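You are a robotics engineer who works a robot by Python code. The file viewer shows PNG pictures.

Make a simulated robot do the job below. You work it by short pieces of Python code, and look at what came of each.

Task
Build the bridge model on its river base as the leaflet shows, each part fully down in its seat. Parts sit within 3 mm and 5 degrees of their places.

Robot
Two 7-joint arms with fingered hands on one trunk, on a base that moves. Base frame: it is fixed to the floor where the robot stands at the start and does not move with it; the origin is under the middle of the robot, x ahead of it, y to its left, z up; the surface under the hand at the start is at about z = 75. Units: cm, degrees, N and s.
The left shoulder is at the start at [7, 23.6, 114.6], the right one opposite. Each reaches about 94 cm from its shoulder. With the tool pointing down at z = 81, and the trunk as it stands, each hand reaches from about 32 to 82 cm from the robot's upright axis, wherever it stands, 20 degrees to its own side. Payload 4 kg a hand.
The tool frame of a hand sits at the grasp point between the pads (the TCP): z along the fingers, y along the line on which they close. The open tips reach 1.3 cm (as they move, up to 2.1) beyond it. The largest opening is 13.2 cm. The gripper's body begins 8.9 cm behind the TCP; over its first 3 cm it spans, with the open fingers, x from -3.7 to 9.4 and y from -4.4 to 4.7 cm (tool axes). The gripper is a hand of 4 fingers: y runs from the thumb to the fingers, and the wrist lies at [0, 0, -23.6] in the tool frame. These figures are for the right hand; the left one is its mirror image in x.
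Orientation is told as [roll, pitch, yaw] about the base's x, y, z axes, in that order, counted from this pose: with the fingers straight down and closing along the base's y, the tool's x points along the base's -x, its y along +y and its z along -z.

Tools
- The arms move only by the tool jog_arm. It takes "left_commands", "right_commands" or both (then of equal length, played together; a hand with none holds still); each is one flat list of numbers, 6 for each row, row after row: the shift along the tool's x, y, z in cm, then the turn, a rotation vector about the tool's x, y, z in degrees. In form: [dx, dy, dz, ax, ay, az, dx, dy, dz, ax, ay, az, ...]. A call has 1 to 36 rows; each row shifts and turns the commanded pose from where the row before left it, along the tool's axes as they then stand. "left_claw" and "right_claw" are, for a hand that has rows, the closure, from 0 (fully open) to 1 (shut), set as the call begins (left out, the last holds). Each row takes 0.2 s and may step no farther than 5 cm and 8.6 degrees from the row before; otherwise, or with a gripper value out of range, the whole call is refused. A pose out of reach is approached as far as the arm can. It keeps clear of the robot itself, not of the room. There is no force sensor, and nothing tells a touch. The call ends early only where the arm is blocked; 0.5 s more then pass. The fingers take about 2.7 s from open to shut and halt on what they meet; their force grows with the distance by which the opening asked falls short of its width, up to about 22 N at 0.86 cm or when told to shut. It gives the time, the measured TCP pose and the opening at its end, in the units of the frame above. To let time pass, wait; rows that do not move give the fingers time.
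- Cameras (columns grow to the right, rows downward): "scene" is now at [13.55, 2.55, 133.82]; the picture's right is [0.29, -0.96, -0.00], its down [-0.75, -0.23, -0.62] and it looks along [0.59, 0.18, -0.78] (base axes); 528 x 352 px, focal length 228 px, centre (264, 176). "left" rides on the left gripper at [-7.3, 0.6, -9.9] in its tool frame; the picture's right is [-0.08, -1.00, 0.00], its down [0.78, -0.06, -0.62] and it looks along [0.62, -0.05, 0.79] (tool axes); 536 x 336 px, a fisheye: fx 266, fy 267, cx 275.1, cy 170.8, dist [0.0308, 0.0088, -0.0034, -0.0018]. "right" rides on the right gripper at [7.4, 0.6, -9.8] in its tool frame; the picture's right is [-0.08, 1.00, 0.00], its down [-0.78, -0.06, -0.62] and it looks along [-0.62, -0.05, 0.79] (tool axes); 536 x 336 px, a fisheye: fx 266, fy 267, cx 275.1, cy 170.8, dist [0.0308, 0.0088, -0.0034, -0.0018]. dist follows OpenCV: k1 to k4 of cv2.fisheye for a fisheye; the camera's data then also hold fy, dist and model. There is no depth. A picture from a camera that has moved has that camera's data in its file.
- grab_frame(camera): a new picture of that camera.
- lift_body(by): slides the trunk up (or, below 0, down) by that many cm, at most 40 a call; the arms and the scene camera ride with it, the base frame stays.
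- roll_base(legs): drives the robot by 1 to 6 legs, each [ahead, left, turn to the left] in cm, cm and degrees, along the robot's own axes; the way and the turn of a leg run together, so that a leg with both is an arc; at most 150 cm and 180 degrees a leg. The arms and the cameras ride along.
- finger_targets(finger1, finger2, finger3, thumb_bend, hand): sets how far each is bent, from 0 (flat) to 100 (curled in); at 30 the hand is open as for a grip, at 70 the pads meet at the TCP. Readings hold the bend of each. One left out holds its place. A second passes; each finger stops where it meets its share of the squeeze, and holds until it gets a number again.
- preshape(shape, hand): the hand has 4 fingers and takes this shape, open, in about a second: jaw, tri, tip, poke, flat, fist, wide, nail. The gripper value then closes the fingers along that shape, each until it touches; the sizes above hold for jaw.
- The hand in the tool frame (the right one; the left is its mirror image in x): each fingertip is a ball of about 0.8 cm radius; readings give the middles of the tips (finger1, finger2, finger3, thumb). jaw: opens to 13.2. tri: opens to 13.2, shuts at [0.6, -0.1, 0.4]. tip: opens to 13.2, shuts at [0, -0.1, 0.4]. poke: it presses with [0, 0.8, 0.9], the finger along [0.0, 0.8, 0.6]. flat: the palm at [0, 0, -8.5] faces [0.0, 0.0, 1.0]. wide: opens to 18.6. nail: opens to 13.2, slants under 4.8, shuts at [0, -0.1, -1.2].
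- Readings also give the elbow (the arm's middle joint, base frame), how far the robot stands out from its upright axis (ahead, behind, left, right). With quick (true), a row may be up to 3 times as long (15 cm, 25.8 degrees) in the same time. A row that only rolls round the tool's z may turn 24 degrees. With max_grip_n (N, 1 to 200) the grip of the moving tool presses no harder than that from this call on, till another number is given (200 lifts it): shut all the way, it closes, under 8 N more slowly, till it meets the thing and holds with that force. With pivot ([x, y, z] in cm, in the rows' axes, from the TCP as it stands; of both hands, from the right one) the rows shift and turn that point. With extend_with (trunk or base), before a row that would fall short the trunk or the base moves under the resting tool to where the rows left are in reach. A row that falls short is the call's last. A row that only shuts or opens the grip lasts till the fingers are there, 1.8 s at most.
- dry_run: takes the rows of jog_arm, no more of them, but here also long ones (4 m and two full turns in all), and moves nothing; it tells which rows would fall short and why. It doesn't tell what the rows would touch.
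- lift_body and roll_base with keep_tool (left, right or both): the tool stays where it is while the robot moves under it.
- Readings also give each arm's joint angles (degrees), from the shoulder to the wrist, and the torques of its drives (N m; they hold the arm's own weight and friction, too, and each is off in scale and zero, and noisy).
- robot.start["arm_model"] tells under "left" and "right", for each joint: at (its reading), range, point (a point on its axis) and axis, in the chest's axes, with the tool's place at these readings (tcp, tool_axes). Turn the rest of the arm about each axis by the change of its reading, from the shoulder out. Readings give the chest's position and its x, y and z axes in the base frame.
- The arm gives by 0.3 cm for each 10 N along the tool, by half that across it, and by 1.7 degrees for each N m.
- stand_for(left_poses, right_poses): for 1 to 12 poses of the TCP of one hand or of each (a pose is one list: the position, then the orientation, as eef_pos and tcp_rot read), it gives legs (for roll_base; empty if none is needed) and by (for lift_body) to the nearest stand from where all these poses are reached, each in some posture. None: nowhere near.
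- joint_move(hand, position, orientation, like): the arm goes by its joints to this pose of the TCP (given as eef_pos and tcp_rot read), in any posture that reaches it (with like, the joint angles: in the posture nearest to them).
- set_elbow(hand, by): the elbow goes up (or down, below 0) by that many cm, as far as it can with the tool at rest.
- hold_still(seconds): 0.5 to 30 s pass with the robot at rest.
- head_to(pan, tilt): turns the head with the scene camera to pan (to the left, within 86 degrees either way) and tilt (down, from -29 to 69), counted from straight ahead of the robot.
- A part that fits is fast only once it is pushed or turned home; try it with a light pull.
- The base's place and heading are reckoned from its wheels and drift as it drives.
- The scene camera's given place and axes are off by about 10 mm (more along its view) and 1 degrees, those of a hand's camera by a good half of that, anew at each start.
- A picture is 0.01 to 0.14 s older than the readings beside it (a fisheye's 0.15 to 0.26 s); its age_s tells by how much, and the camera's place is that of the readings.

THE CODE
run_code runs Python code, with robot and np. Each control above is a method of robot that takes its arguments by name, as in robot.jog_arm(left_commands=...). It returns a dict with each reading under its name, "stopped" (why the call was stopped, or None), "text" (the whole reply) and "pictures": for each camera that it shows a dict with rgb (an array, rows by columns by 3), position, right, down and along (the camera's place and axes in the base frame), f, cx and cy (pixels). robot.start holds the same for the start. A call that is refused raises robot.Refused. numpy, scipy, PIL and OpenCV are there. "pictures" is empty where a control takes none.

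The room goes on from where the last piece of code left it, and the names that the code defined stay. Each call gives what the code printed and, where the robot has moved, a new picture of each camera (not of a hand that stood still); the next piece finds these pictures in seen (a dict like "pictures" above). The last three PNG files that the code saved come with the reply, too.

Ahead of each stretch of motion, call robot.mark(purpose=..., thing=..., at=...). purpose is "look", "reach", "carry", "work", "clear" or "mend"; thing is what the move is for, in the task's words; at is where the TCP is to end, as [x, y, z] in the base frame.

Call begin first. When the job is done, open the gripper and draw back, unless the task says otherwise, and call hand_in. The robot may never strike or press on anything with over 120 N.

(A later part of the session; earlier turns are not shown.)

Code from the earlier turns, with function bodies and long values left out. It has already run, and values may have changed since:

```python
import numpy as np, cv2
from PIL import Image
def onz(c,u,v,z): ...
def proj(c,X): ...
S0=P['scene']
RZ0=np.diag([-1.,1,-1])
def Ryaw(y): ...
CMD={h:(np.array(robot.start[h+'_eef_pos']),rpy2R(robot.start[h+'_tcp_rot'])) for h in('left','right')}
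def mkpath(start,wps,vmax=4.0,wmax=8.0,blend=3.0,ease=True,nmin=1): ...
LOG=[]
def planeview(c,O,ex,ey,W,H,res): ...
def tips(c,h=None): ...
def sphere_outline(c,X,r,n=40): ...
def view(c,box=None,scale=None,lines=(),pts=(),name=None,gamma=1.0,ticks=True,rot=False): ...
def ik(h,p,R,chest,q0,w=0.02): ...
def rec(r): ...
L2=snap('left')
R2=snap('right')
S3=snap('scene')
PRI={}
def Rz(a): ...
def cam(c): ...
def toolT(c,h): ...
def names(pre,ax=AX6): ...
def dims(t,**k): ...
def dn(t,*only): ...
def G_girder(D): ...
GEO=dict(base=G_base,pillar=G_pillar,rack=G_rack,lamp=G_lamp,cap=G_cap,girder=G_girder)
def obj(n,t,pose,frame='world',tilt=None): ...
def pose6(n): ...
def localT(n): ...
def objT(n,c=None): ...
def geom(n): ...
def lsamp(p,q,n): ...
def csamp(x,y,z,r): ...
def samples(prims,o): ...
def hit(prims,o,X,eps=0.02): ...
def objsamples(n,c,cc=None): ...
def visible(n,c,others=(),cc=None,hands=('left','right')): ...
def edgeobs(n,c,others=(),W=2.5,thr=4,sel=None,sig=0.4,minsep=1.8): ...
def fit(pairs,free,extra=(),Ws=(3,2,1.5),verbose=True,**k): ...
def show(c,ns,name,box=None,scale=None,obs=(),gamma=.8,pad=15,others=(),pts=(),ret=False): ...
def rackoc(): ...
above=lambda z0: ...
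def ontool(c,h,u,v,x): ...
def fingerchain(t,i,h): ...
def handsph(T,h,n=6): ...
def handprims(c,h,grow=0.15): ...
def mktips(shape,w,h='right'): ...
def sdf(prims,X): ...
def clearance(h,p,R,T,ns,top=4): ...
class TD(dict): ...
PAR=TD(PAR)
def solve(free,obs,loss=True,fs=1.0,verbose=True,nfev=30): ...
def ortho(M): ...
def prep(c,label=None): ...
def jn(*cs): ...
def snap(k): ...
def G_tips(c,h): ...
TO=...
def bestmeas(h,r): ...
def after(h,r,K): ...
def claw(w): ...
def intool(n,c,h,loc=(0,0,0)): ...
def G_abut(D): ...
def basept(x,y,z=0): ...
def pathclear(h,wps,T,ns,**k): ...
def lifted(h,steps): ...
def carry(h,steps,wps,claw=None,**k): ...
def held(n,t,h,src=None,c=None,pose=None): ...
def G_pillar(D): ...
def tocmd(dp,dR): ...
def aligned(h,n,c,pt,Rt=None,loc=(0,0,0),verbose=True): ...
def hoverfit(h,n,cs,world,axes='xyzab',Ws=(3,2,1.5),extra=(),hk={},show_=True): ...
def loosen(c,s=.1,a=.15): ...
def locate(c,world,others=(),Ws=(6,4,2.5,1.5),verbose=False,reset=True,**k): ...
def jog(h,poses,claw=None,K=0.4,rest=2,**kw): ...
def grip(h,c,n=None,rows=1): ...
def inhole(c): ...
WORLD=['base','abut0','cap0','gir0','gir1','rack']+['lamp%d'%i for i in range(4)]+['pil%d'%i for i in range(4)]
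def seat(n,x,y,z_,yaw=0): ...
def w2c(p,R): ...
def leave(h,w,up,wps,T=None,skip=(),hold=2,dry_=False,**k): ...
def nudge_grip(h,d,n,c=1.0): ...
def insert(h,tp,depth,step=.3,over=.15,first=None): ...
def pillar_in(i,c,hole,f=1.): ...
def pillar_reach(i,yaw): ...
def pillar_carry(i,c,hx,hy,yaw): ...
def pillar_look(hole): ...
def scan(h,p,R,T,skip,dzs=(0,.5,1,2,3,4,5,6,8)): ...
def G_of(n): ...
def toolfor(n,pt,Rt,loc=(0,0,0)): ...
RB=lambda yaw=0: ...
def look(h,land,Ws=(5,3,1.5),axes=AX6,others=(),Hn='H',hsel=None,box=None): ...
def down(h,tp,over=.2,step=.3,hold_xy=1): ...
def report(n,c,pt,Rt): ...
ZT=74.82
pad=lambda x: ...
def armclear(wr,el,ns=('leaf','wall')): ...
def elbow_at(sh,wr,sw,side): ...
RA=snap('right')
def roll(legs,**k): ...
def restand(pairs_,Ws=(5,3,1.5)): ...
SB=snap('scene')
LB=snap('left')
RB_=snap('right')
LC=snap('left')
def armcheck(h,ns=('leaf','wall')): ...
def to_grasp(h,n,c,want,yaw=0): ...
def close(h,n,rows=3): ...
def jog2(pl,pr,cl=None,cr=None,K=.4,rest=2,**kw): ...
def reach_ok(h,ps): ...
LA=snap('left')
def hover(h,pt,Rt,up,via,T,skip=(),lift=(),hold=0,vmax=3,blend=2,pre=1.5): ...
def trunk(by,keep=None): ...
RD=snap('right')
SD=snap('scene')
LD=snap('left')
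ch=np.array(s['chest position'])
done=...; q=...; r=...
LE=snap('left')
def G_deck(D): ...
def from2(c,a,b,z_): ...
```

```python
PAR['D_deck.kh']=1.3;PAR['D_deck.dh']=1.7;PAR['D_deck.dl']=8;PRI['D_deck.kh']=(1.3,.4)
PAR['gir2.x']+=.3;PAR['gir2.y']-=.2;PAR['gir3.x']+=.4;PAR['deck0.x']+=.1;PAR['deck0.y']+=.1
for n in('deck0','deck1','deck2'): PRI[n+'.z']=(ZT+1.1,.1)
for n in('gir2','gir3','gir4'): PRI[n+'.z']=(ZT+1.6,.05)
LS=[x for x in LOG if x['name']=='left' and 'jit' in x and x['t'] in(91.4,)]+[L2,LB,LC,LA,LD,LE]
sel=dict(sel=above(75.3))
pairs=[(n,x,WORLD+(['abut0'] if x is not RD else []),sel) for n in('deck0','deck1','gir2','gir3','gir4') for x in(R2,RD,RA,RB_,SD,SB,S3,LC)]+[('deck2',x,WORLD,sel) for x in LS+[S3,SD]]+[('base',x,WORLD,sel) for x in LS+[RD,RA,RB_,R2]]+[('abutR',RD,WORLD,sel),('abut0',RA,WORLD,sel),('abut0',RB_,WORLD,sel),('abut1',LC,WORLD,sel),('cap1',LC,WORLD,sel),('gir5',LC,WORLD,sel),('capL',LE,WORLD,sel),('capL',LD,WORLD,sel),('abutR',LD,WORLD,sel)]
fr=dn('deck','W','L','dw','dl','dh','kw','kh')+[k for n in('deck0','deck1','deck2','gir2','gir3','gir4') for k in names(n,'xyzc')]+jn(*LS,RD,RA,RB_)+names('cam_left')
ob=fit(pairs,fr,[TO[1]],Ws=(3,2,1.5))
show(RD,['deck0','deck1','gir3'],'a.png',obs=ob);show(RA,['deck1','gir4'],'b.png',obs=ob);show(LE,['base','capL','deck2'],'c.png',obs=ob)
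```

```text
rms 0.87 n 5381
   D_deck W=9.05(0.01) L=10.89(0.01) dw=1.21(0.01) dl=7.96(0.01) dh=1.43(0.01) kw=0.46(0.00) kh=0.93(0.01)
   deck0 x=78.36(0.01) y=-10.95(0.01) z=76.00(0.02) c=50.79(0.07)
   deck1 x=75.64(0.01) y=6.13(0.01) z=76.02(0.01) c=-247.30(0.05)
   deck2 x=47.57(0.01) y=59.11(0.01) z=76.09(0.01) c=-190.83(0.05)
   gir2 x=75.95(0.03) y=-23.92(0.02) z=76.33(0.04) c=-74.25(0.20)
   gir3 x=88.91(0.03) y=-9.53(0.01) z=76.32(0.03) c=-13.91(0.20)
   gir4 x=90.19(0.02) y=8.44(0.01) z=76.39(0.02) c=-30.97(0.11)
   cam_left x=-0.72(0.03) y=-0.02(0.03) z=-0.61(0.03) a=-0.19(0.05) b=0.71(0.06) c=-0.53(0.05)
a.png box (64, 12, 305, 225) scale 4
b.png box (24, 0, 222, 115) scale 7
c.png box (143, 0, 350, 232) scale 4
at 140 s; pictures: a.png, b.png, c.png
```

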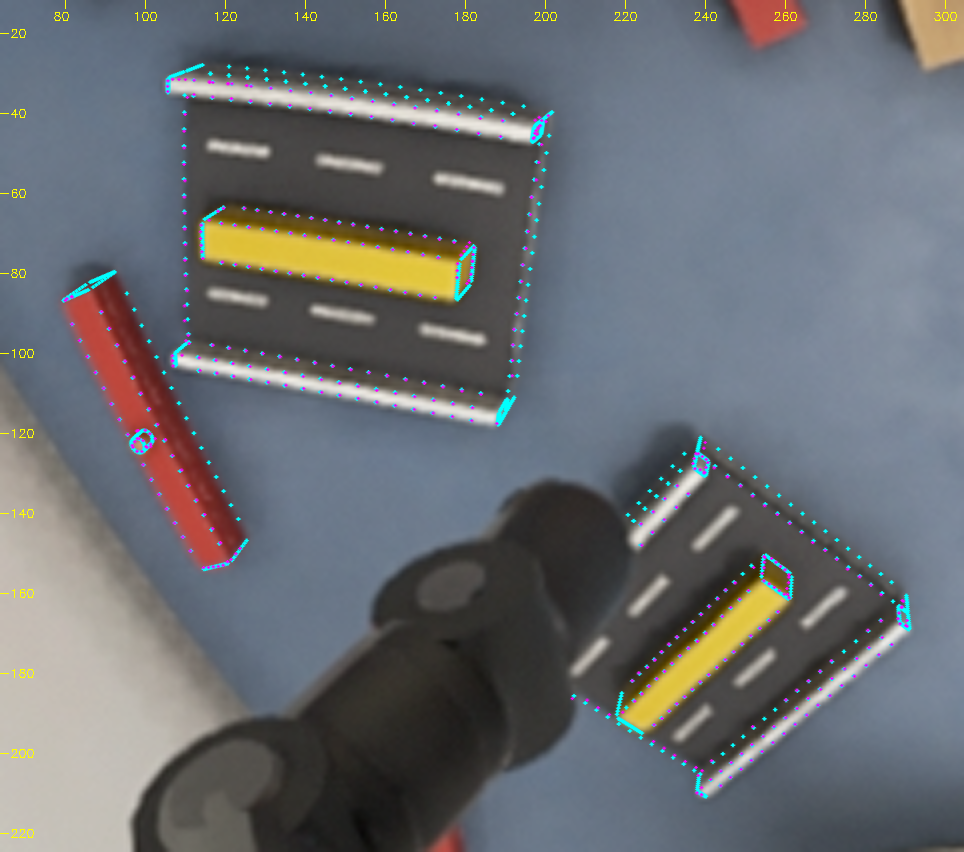

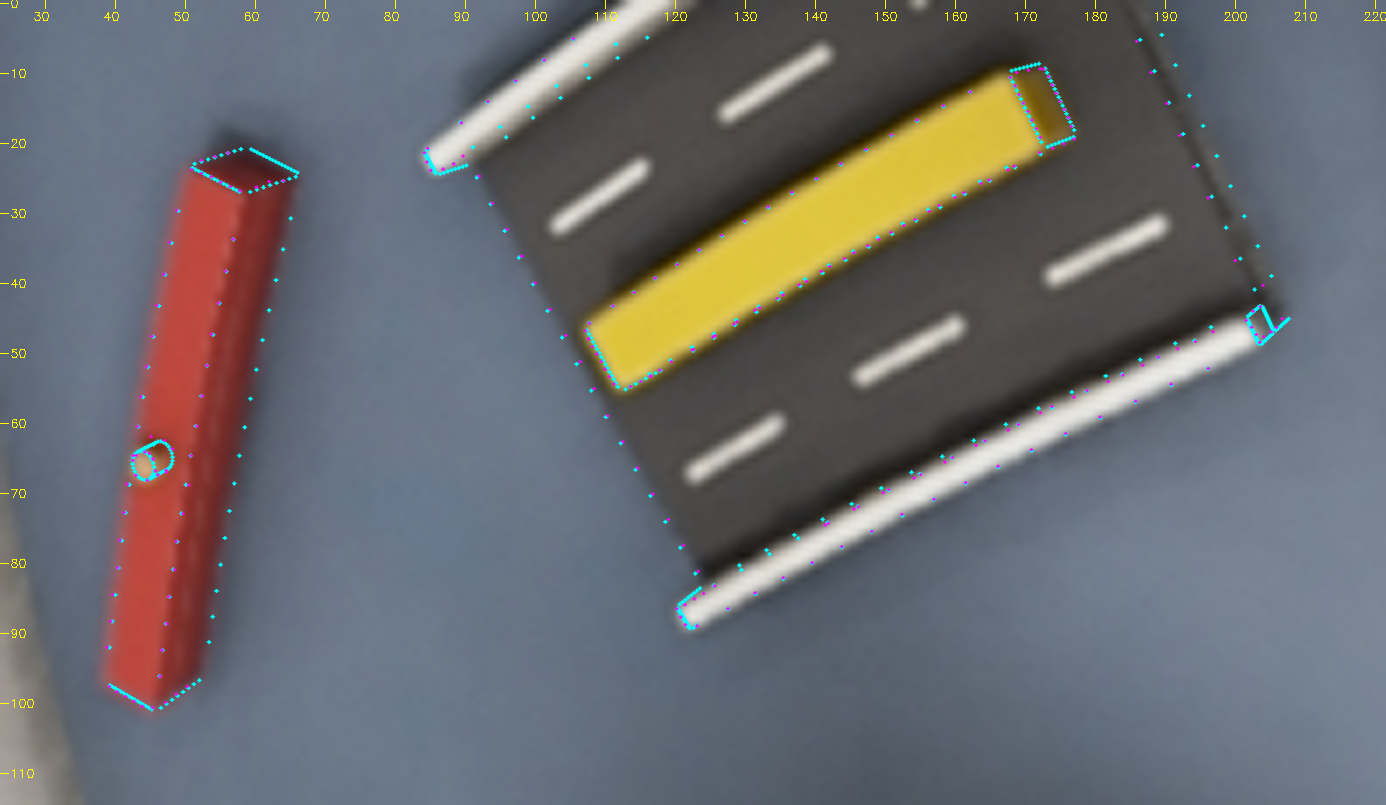

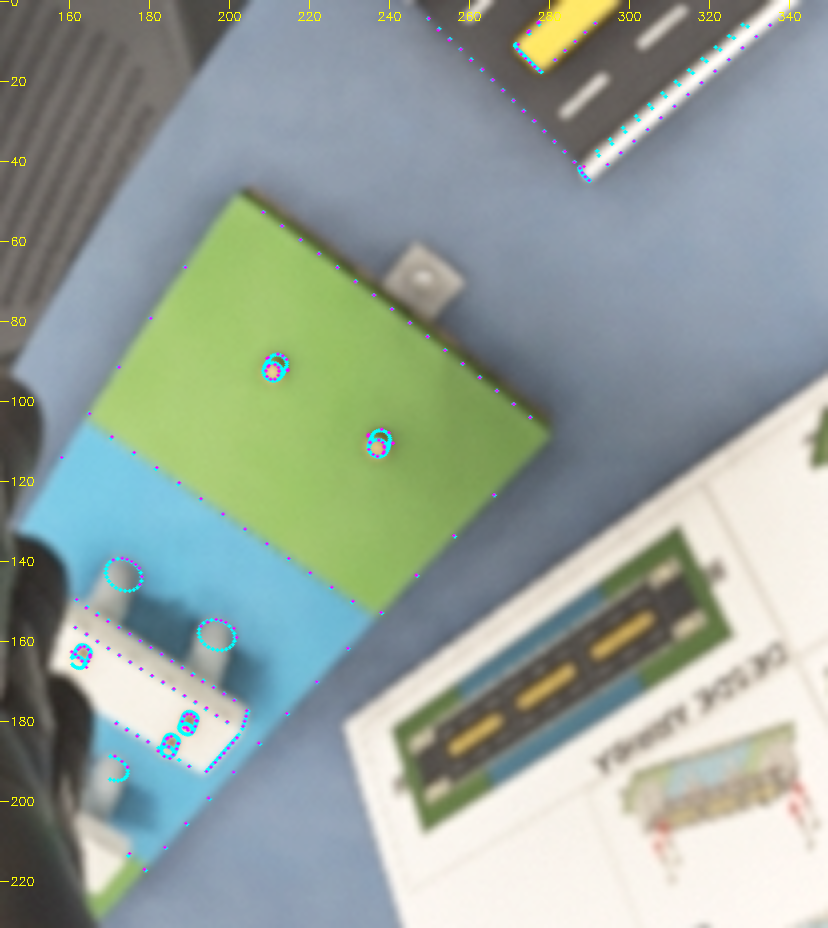

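```python
RW=[x for x in LOG if x['name']=='right' and 'jit' in x and x['t'] in(99.3,101.8)]
ex=Rz(-6.2)@[0,-1,0]; nx=Rz(-6.2)@[1,0,0]
def wallview(c,d,res=6):
    O=np.array([97.5,23,125])-ex*60+nx*d; return planeview(cam(c),O,ex,np.array([0,0,-1.]),130,52,res)
from scipy.ndimage import gaussian_filter
ims=[]
for c_ in(S0,S3,SB,SD,LC,RB_,RW[0],R2):
    im=wallview(c_,0).astype(float); gq=im.mean(2); hp=gaussian_filter(gq,4)-gaussian_filter(gq,25); ims.append(np.clip(128+hp*25,0,255).astype(np.uint8))
Image.fromarray(np.vstack([np.hstack(ims[i:i+2]) for i in(0,2,4,6)])).save('a.png')
ims=[wallview(c_,0) for c_ in(S0,S3,SB,SD,LC,RB_,RW[0],R2)]
Image.fromarray(np.vstack([np.hstack(ims[i:i+2]) for i in(0,2,4,6)])).save('b.png')
```

```text
at 140 s; pictures: a.png, b.png
```

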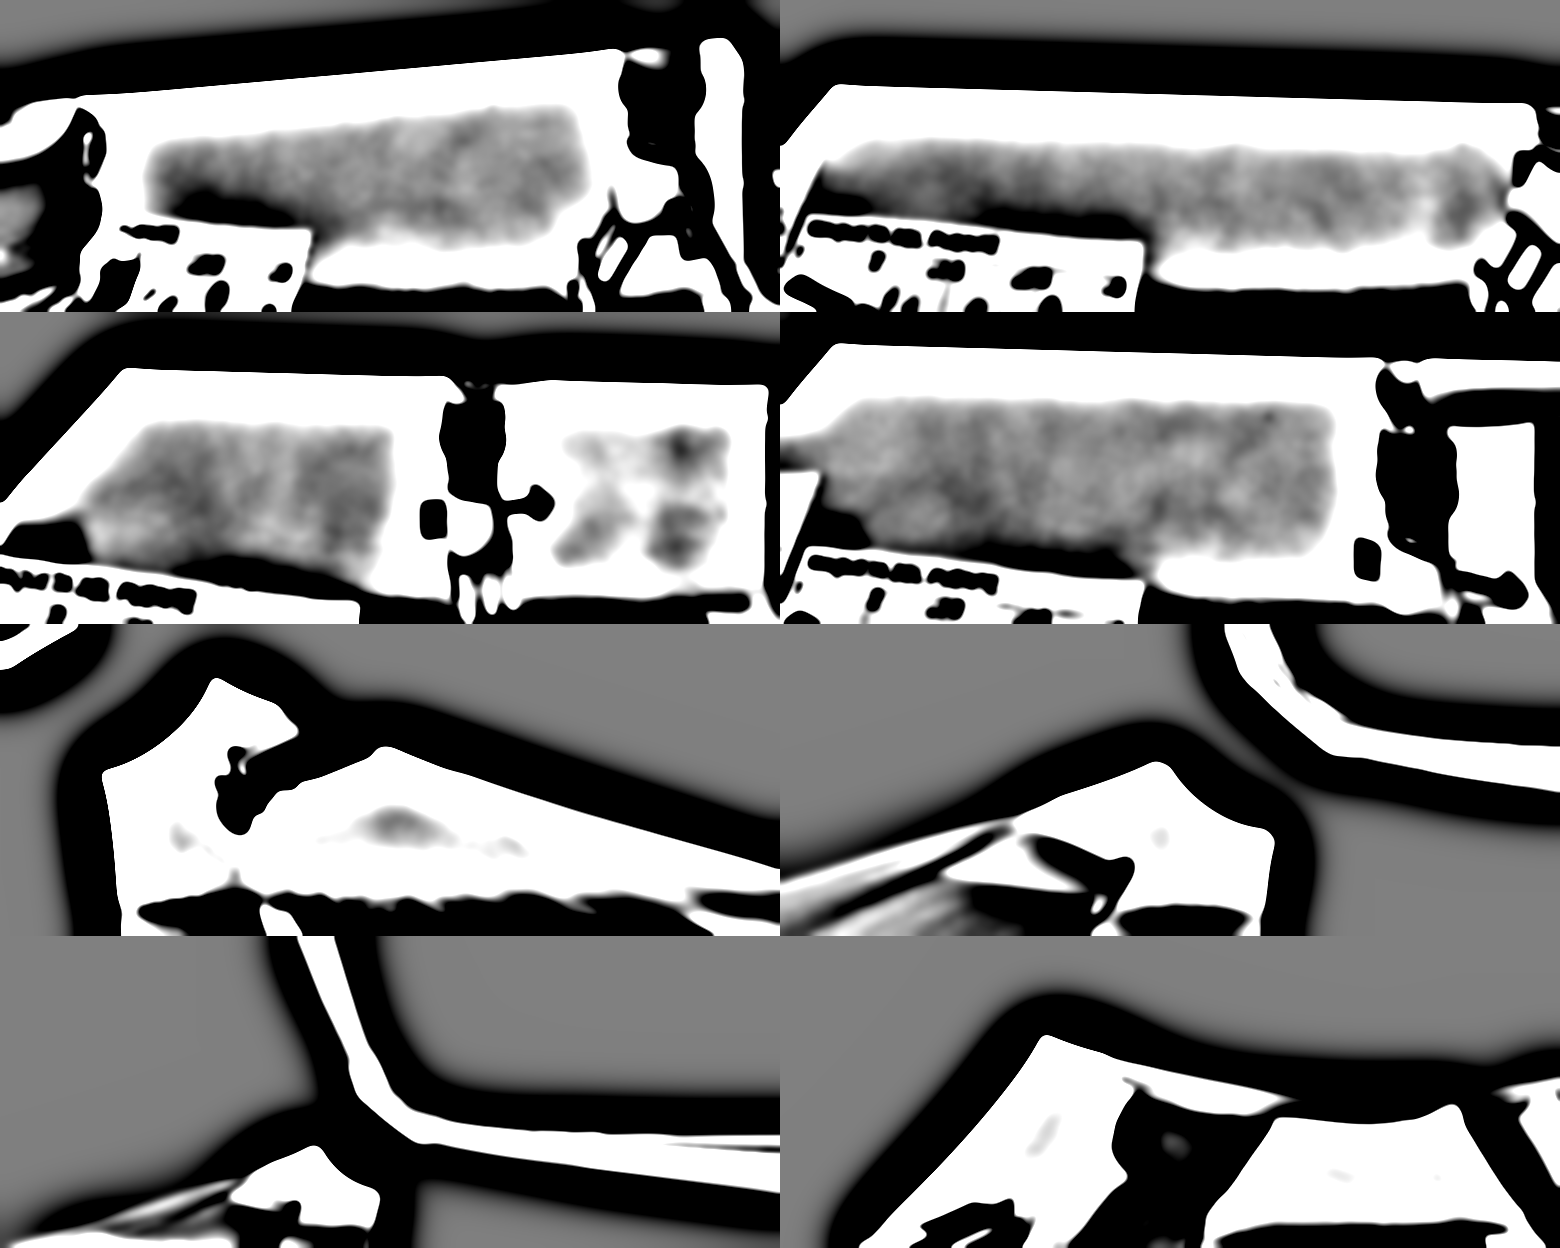

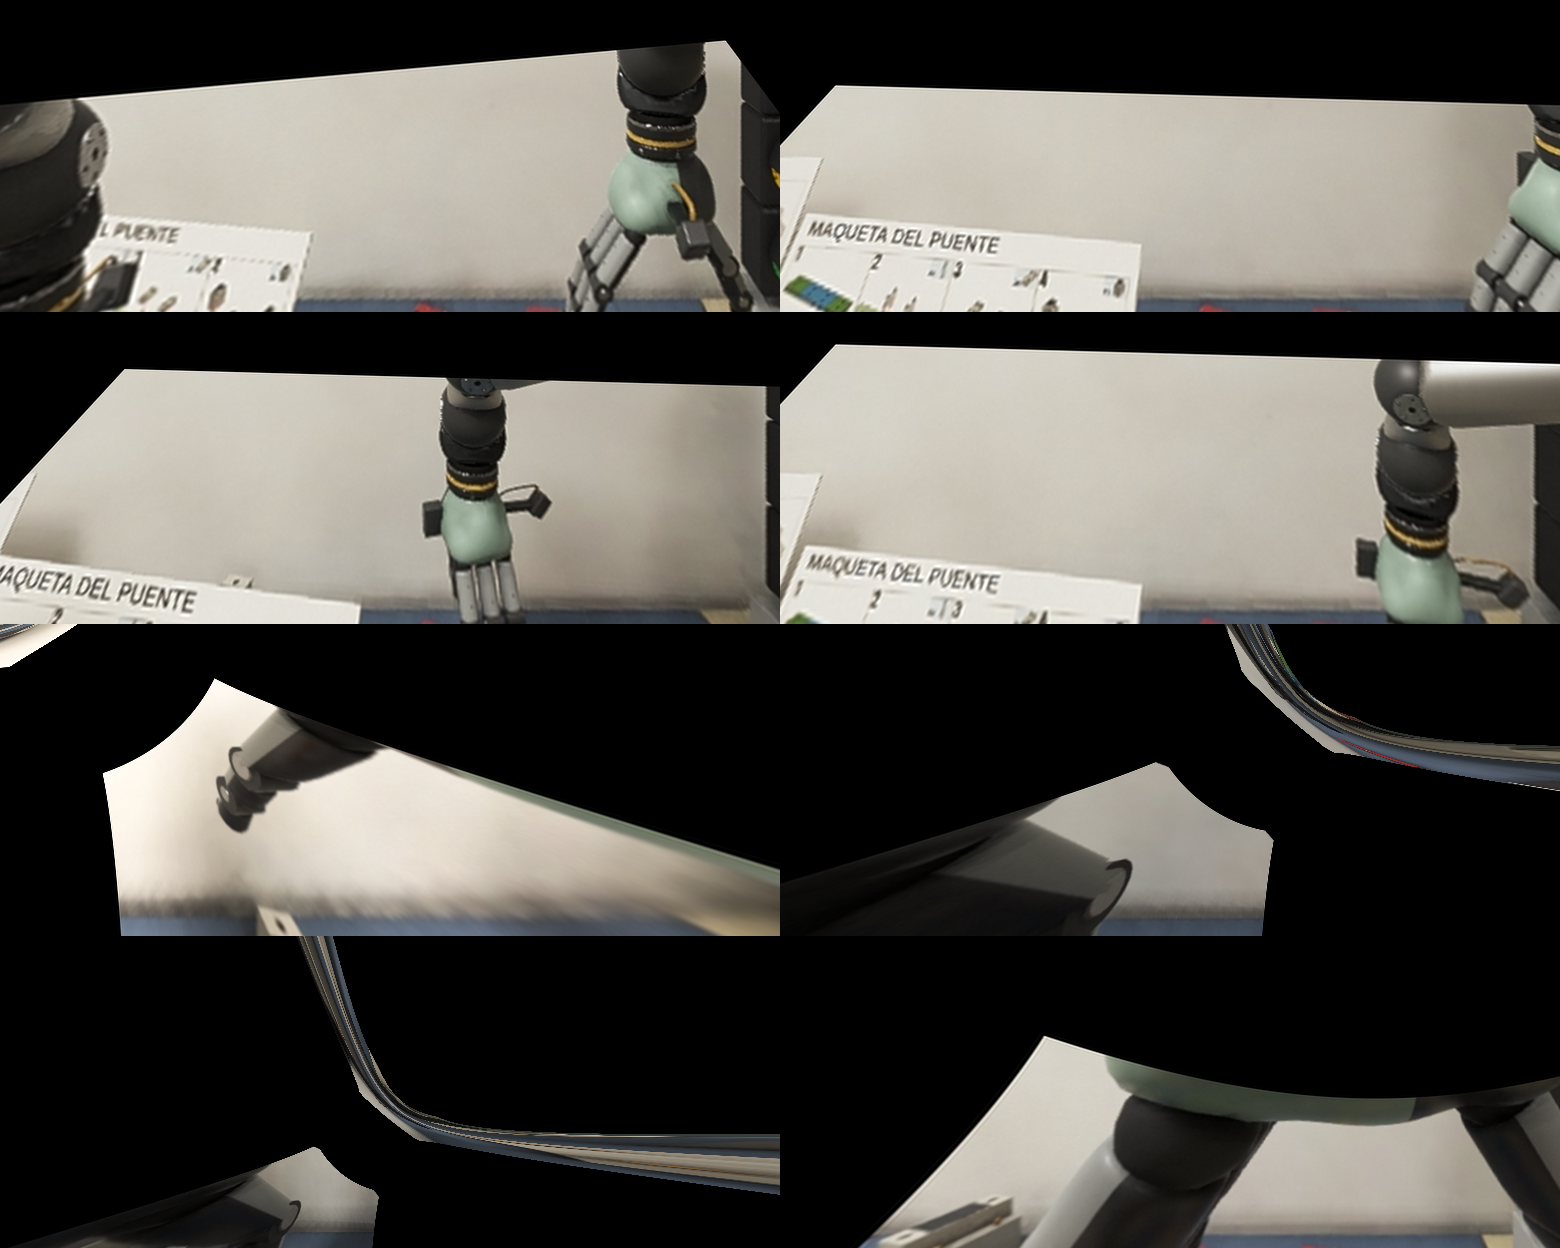

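```python
from scipy.ndimage import binary_erosion
def wallfeat(c,d,res=4):
    O=np.array([97.5,23,125])-ex*60+nx*d; cc=cam(c)
    a=np.arange(0,130,1/res);b=np.arange(0,47,1/res);A,B=np.meshgrid(a,b); X=O+A.ravel()[:,None]*ex+B.ravel()[:,None]*np.array([0,0,-1.])
    uv=proj(cc,X).reshape(A.shape+(2,)).astype(np.float32); front=((X-cc['position'])@cc['along']).reshape(A.shape)/np.linalg.norm(X-cc['position'],axis=1).reshape(A.shape)>.45
    if 'wf' not in c:
        im=c['rgb'].astype(np.float32); gq=im.mean(2); m=(gq>110)&(np.ptp(im,axis=2)<30)&(gq<248)
        m&=np.abs(gaussian_filter(gq,1)-gaussian_filter(gq,3))<2.0; c['wf']=(np.log(gq+1),binary_erosion(m,iterations=5).astype(np.float32))
    gq=cv2.remap(c['wf'][0],uv[...,0],uv[...,1],cv2.INTER_LINEAR); m=(cv2.remap(c['wf'][1],uv[...,0],uv[...,1],cv2.INTER_LINEAR)>.99)&front
    nc=lambda s:gaussian_filter(gq*m,s)/np.maximum(gaussian_filter(m*1.,s),1e-3)
    hp=nc(.5*res)-nc(1.5*res); m2=gaussian_filter(m*1.,1.5*res)>.95
    return np.clip(hp,-.004,.004),m2
V=dict(S0=S0,S3=S3,SB=SB,SD=SD,R2=R2,LC=LC,RB=RB_,RW=RW[0])
ds=np.arange(-3,12.1,1.); F={k:[wallfeat(c_,d) for d in ds] for k,c_ in V.items()}
ks=list(V)
for i,a in enumerate(ks):
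    for b in ks[i+1:]:
        out=[]
        for j in range(len(ds)):
            m=F[a][j][1]&F[b][j][1]; out.append(np.corrcoef(F[a][j][0][m],F[b][j][0][m])[0,1] if m.sum()>1500 else np.nan)
        if np.isfinite(out).sum()>8: print(a,b,int(m.sum()),'best',ds[np.nanargmax(out)],np.round(out,2))
def handover(c,h,name,box):
    p,R=toolT(c,h); S=handsph(c['state'][h+'_fingertips'],h); cc=cam(c)
    view(cc,box,7,[sphere_outline(cc,p+R@s[:3],s[3]) for s in S if s[2]<-9]+[sphere_outline(cc,p+R@s[:3],s[3]) for s in S[:-12:6]],name=name,gamma=.7)
SA0=[x for x in LOG if x['name']=='scene' and 'jit' in x and x['t']==91.4][0]
handover(SA0,'right','a.png',(230,0,340,150)); handover(S0,'right','b.png',(340,10,480,160))
```

```text
S0 S3 24045 best 2.0 [0.49 0.56 0.61 0.66 0.68 0.69 0.66 0.62 0.57 0.5  0.42 0.38 0.31 0.26
 0.19 0.15]
S0 SB 17158 best 2.0 [0.35 0.42 0.48 0.54 0.57 0.58 0.56 0.53 0.48 0.43 0.37 0.33 0.3  0.24
 0.19 0.19]
S0 SD 28716 best 2.0 [0.41 0.49 0.56 0.62 0.66 0.68 0.67 0.63 0.57 0.5  0.43 0.38 0.33 0.28
 0.23 0.18]
S0 R2 3512 best 2.0 [ nan  nan  nan 0.49 0.66 0.74 0.58 0.32 0.15 0.11 0.15 0.2  0.22 0.23
 0.26 0.29]
S0 LC 4609 best 2.0 [-0.13 -0.04 -0.2  -0.1   0.04  0.42  0.11  0.05 -0.09 -0.2  -0.11  0.01
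  0.13  0.19  0.1   0.07]
S0 RB 5103 best 3.0 [-0.28 -0.27 -0.12  0.08  0.31  0.43  0.45  0.35  0.19  0.08  0.03  0.05
  0.02 -0.05 -0.12 -0.16]
S3 SB 26390 best 3.0 [0.51 0.54 0.56 0.57 0.59 0.59 0.59 0.58 0.57 0.55 0.53 0.51 0.49 0.45
 0.41 0.38]
S3 SD 28565 best 2.0 [0.61 0.63 0.65 0.66 0.66 0.66 0.66 0.64 0.63 0.61 0.59 0.59 0.56 0.52
 0.49 0.47]
S3 R2 6237 best 2.0 [0.1  0.27 0.41 0.49 0.56 0.57 0.41 0.17 0.05 0.02 0.02 0.11 0.12 0.11
 0.08 0.08]
S3 LC 6474 best 2.0 [-0.32 -0.26 -0.18 -0.06  0.07  0.33  0.03 -0.07 -0.01 -0.18 -0.12 -0.02
  0.12  0.17  0.22  0.15]
S3 RB 5023 best 2.0 [-0.05 -0.17 -0.01  0.27  0.45  0.48  0.35  0.12 -0.06 -0.13  0.02  0.05
  0.1   0.1   0.02  0.  ]
SB SD 28552 best 1.0 [0.61 0.61 0.62 0.63 0.63 0.63 0.62 0.61 0.6  0.58 0.56 0.53 0.52 0.5
 0.47 0.45]
SB R2 6153 best 1.0 [0.07 0.17 0.33 0.49 0.62 0.61 0.43 0.23 0.19 0.1  0.06 0.07 0.11 0.14
 0.16 0.15]
SB LC 5417 best 2.0 [ 0.03  0.03  0.17  0.09  0.19  0.35  0.08  0.06  0.09  0.03 -0.01  0.1
  0.13  0.21  0.19  0.08]
SB RB 7499 best 2.0 [ nan  nan  nan  nan 0.51 0.73 0.59 0.32 0.14 0.09 0.06 0.09 0.1  0.09
 0.1  0.04]
SD R2 5186 best 2.0 [0.16 0.25 0.3  0.36 0.57 0.63 0.38 0.15 0.05 0.   0.02 0.05 0.01 0.01
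 0.07 0.12]
SD LC 6479 best 2.0 [-0.14  0.    0.17  0.17  0.23  0.41  0.06 -0.09 -0.11 -0.17 -0.17 -0.07
  0.04  0.11  0.11  0.03]
SD RB 8045 best 2.0 [ 0.04 -0.19 -0.1   0.17  0.45  0.57  0.46  0.22  0.04 -0.12 -0.15 -0.09
 -0.03  0.04  0.05  0.03]
a.png box (230, 0, 340, 150) scale 7
b.png box (340, 10, 480, 160) scale 7
at 140 s; pictures: a.png, b.png
```

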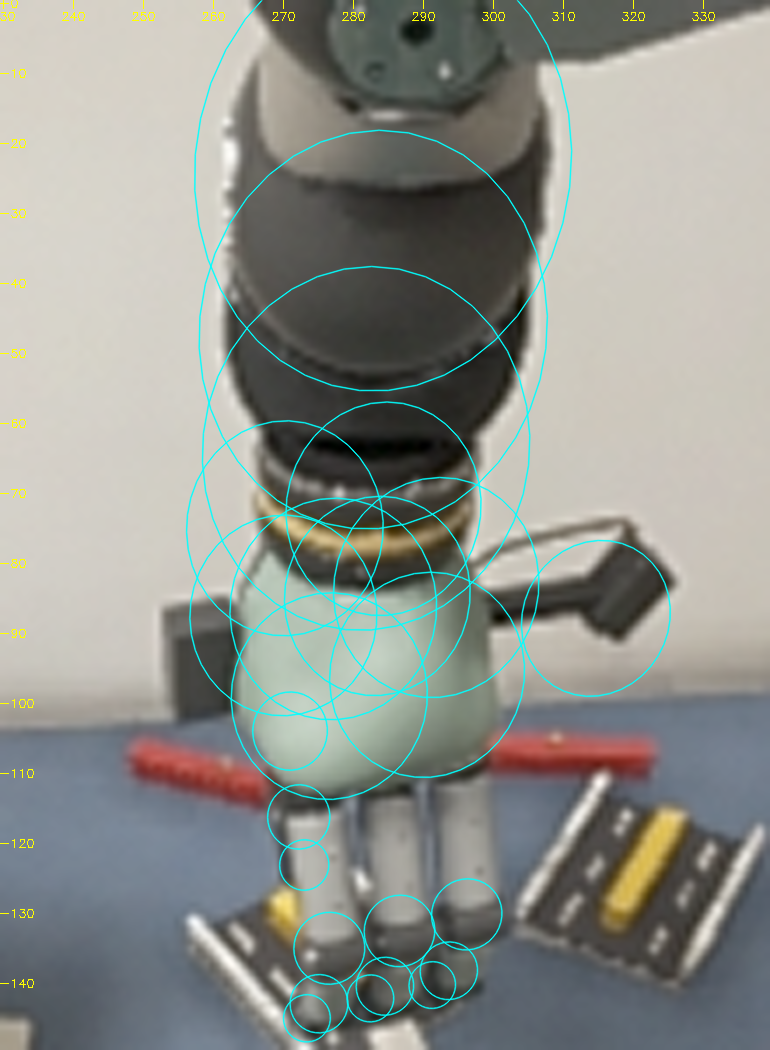

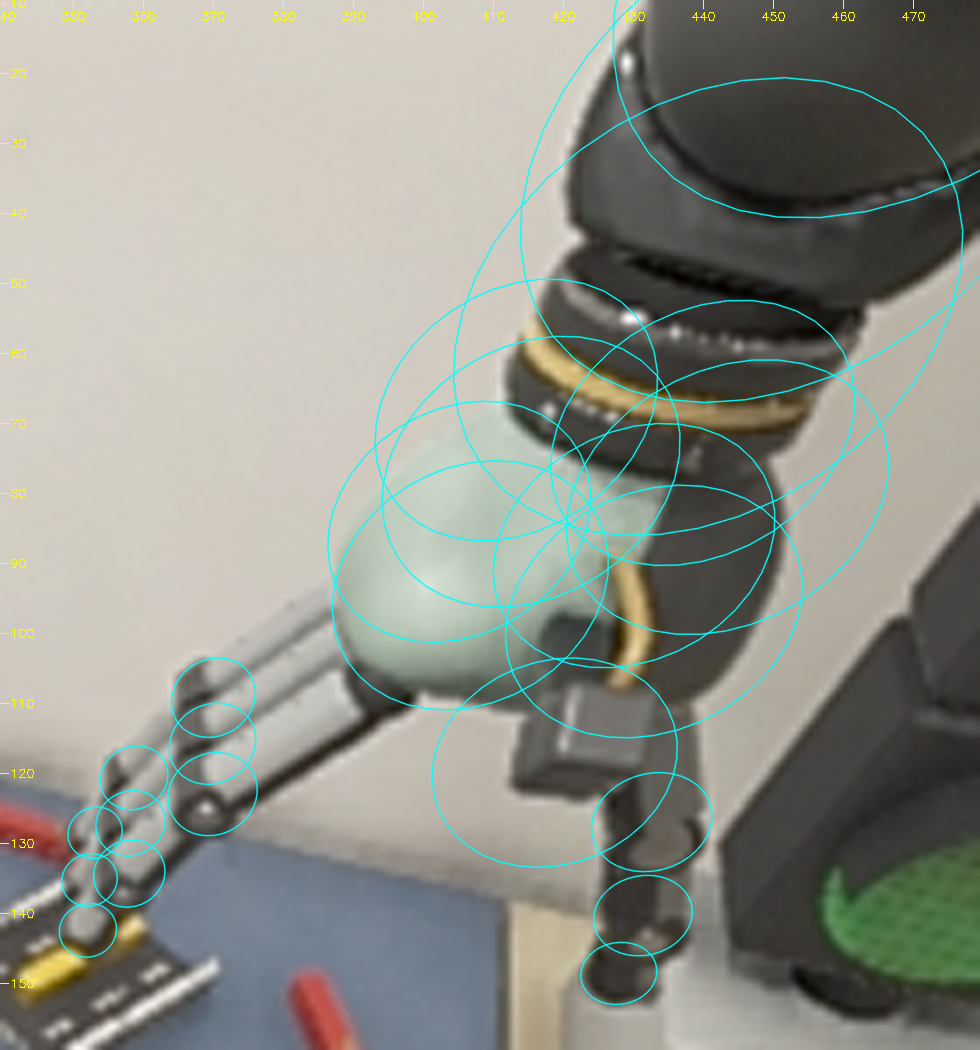

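```python
PAR['wall.x']+=1.9
_hs=handsph
def handsph(T,h,n=6):
    S=_hs(T,h,n); sx=1 if h=='right' else -1; S[-3:,3]=[3.6,4.,4.2]
    return np.vstack([S,[[-sx*4.4,0,-10,1.8],[-sx*4.4,0,-12,1.8]]])
def handprims(c,h,grow=0.15):
    S=handsph(c['state'][h+'_fingertips'],h)
    return [('sph',*s[:3],s[3]+grow) for s in S if not(c['name']==h and abs(s[0])>7)]
q,Q=objT('gir3'); print(scan('right',q+Q@[-.12,0,-.1],Q@Rz(90)@RZ0,mktips('jaw',2.6),['gir3']))
q,Q=objT('gir4'); print(scan('right',q+Q@[-.12,0,-.1],Q@Rz(90)@RZ0,mktips('jaw',2.6),['gir4']))
q,Q=objT('abut1'); print(scan('left',q+Q@[0,-.73,-.3],Q@RZ0,mktips('jaw',5.2,'left'),['abut1'],dzs=(0,3,6,9,12,15,18,21)))
robot.mark(purpose='reach',thing='abutment 2',at=[91.9,42.6,83.6])
r=roll([[17,0,0]])
SB=snap('scene');LB=snap('left');RB2=snap('right')
ob=restand([(n,x,WORLD,dict(sel=above(75.3))) for n,x in(('base',SB),('base',LB),('capL',LB),('rack',SB),('gir1',SB),('gir2',SB),('deck1',SB),('deck1',RB2),('gir4',RB2),('deck2',SB))])
```

```text
[('deck0', -0.96), ('wall', 0.7), ('gir4', 9), ('deck1', 9)]
[('wall', 1.78), ('deck1', 4.04), ('gir3', 9), ('deck0', 9)]
[('rib', 3.37), ('wall', 3.47), ('leaf', 4.88), ('gir5', 7.44)]
None [26.9, 21.1, 0.0] [27.7, 21.55, 123.6]
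left [ 67.01  52.1  104.04] [4.000e-01 1.000e-01 1.203e+02]
right [82.15 -6.05 94.02] [ 0.2 -0.1 69.9]
rms 0.81 n 691
   st4 x=-0.19(0.05) y=0.16(0.06) c=-0.08(0.05)
at 143 s; pictures: scene, right, left
```

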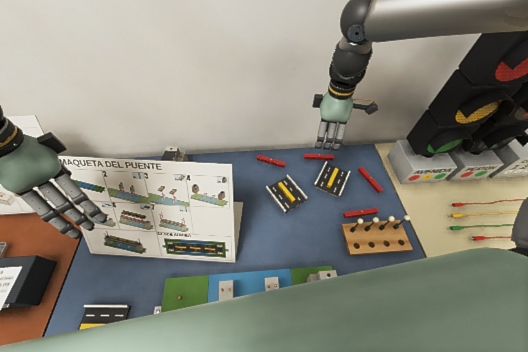

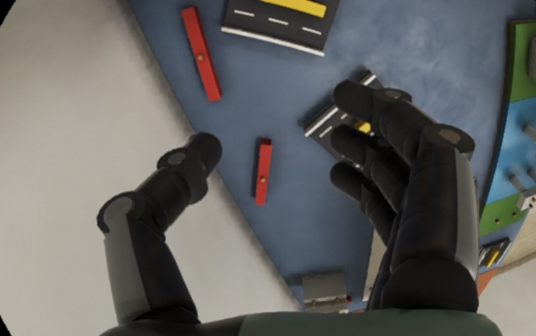

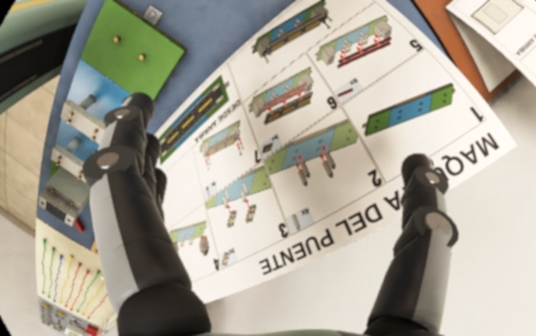

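```python
q,Q=objT('abut1'); pa=q+Q@[0,-.73,-.3]; Ra=Q@RZ0
pl=leave('left',5.2,[],[w2c([72,50,106.5],Ryaw(130)),w2c([88,44,106.5],Ryaw(162)),w2c(pa+[0,0,14],Ra),w2c(pa+[0,0,3],Ra)],mktips('jaw',5.2,'left'),hold=1,vmax=3,blend=2.5,dry_=True)
q,Q=objT('gir4'); pg=q+Q@[-.12,0,-.1]; Rg=Q@Rz(90)@RZ0
pr=leave('right',2.8,[],[w2c(pg+[-1.5,-2,9],Rg),w2c(pg+[0,0,3],Rg)],mktips('jaw',2.8),hold=1,vmax=1.8,blend=2.5,dry_=True)
assert reach_ok('left',pl) and reach_ok('right',pr)
r=jog2(pl,pr,5.2,2.8); armcheck('left'); armcheck('right')
cl=snap('left'); ob=locate(cl,['abut1','foot','gir5'],WORLD,sel=above(75.2)); print(intool('abut1',cl,'left'))
show(cl,['abut1'],'a.png',obs=ob,gamma=.7,others=WORLD)
cr=snap('right'); ob=locate(cr,['gir4','deck1','foot','abut1'],WORLD,sel=above(75.2)); print(intool('gir4',cr,'right'))
show(cr,['gir4'],'b.png',obs=ob,gamma=.7,others=WORLD)
```

```text
18 rows; clearance [('abut1', (1.84, 17)), ('rib', (3.37, 16)), ('wall', (3.47, 13)), ('leaf', (3.54, 4)), ('gir5', (10.03, 17))]
16 rows; clearance [('wall', (1.74, 15)), ('gir4', (1.88, 15)), ('deck1', (5.18, 15)), ('gir3', (10.96, 13)), ('deck0', (12.65, 6))]
left t=148.7 pos [92.02 42.46 86.59] rot [-1.000e-01  0.000e+00  1.649e+02] err [-0.01 -0.09 -0.05] [ 0.1 -0.  -0. ] w 5.22 
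right t=148.7 pos [90.23  8.31 79.37] rot [-0.2  0.  59.2] err [-0.07 -0.12  0.08] [-0.1 -0.2  0.1] w 2.74 
elbow [ 67.1  54.8 128.5] wrist [ 91.8  42.5 110.2] {'leaf': 10.8, 'wall': 4.3} [101.7, 19.8, -126.7, 68.1, -62.9, 21.7, 34.7]
elbow [ 68.6  -6.7 123.9] wrist [ 89.9   8.4 103. ] {'leaf': 17.1, 'wall': 2.5} [93.5, 12.0, -125.6, 65.7, -58.6, 16.4, -1.8]
locate left [ 0.16  0.06  0.12 -0.01  0.15 -0.17] rms 1.12 [225, 77]
(array([ 0.13,  0.69, -2.75]), array([0.1, 0.1, 0.2]))
a.png box (215, 11, 350, 208) scale 5
locate right [ 0.23  0.08 -0.04  0.14 -0.2   0.02] rms 1.11 [99, 69, 4]
(array([-0.1 ,  0.03, -2.99]), array([ -0.2,   0.3, -90.2]))
b.png box (237, 3, 305, 205) scale 4
at 149 s; pictures: scene, right, left, a.png, b.png
```

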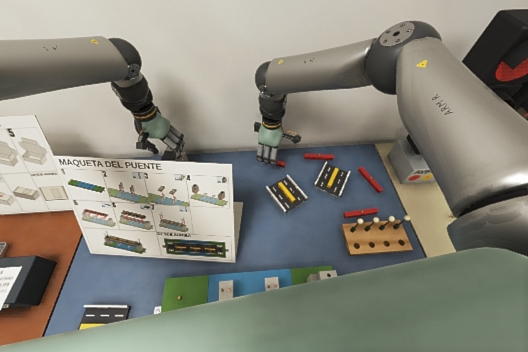

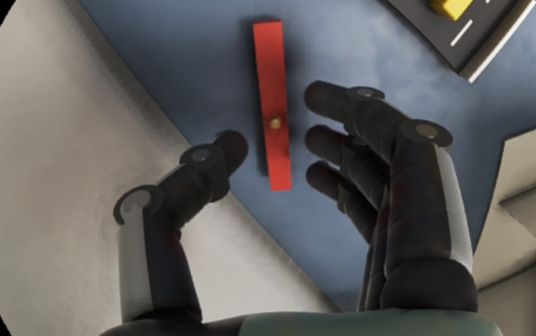

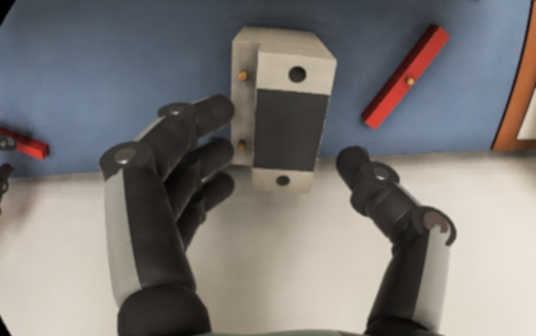

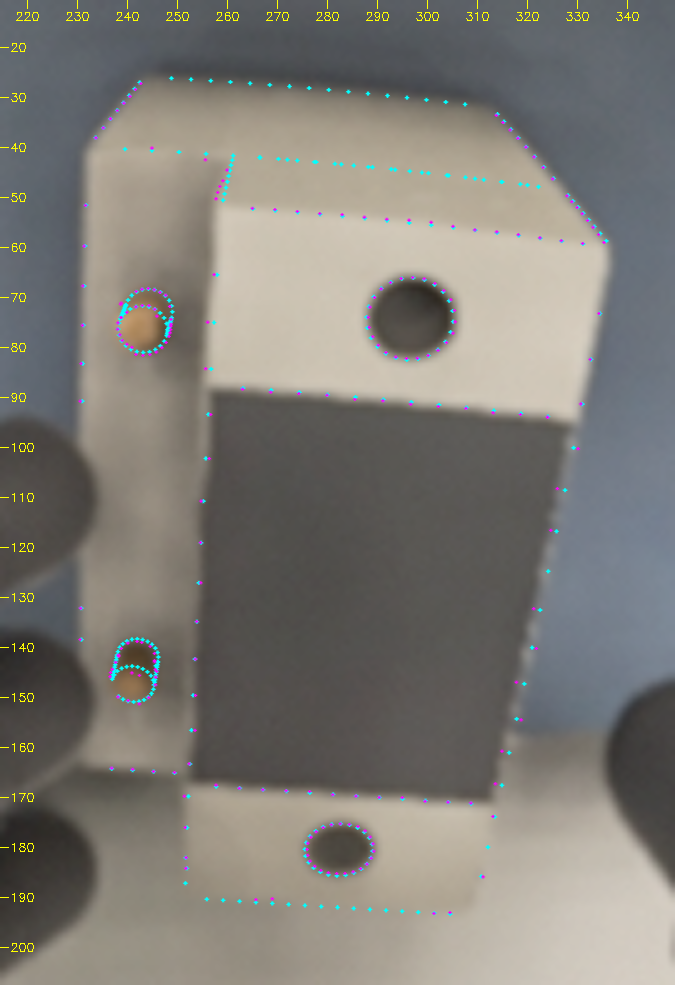

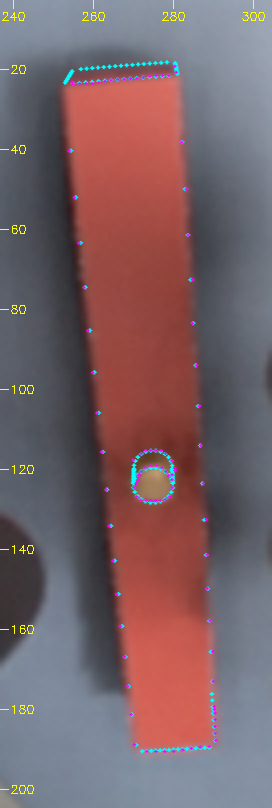

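```python
print(np.round(proj(cam(cl),tips(cl)+0*toolT(cl,'left')[0]),1))
p,R=toolT(cl,'left'); print(np.round(proj(cam(cl),p+np.array(cl['state']['left_fingertips'])@R.T),1))
tl=to_grasp('left','abut1',cl,(0,.73,.3)); tr=to_grasp('right','gir4',cr,(0,-.12,.1),-90)
r=jog2(mkpath(CMD['left'],[tl],vmax=1.1),mkpath(CMD['right'],[tr],vmax=1.1),K=0,rest=0)
r=jog2([CMD['left']]*4,[CMD['right']]*4,0,0,K=0,rest=0,max_grip_n=20); print(r['left_fingertips'],r['right_fingertips'])
cl=snap('left'); held('HL','abut','left',pose=[0,.73,.3,0,0,0]); ob=fit([('HL',cl)],names('HL'),Ws=(5,3,1.5)); show(cl,['HL'],'a.png',box=(150,10,400,240),gamma=.7,obs=ob)
cr=snap('right'); held('HR','girder','right',pose=[0,-.12,.1,0,0,-90]); ob=fit([('HR',cr)],names('HR'),Ws=(5,3,1.5)); show(cr,['HR'],'b.png',box=(170,10,400,240),gamma=.7,obs=ob)
```

```text
[[217.1 112.2]
 [218.9 153.7]
 [218.9 186.9]
 [353.7 163.2]]
[[218.2 111.8]
 [219.7 153.7]
 [219.5 187. ]
 [355.5 163.7]]
left t=150.1 pos [91.93 42.47 83.66] rot [-1.000e-01  0.000e+00  1.649e+02] err [ 0.03 -0.12  0.09] [ 0.1  0.1 -0.2] w 5.22 
right t=150.1 pos [90.17  8.47 76.47] rot [ 0.5  0.1 58.8] err [0.06 0.09 0.23] [ 0.3  0.2 -0.2] w 2.75 
left t=151.7 pos [91.95 42.48 83.65] rot [  0.   0. 165.] err [ 0.05 -0.11  0.08] [ 0.   0.1 -0.1] w 3.64 
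right t=151.7 pos [90.25  8.4  76.48] rot [ 0.2  0.1 58.7] err [0.14 0.02 0.24] [ 0.1 -0.1 -0.3] w 0.9 
[[-2.21, 2.66, 0.49], [-0.01, 2.54, 0.59], [2.26, 2.44, 0.44], [0.09, -2.65, 0.33]] [[2.33, 0.94, 0.48], [-0.07, 1.03, 0.5], [-2.29, 1.0, 0.54], [-0.06, -1.56, 0.36]]
rms 0.98 n 204
   HL x=-0.01(0.00) y=0.90(0.00) z=0.30(0.01) a=-0.15(0.08) b=0.18(0.04) c=0.62(0.06)
a.png box (150, 10, 400, 240) scale 4
rms 1.02 n 134
   HR x=-0.07(0.00) y=-0.17(0.00) z=0.03(0.01) a=-0.52(0.29) b=0.05(0.11) c=-89.78(0.05)
b.png box (170, 10, 400, 240) scale 4
at 152 s; pictures: scene, right, left, a.png, b.png
```

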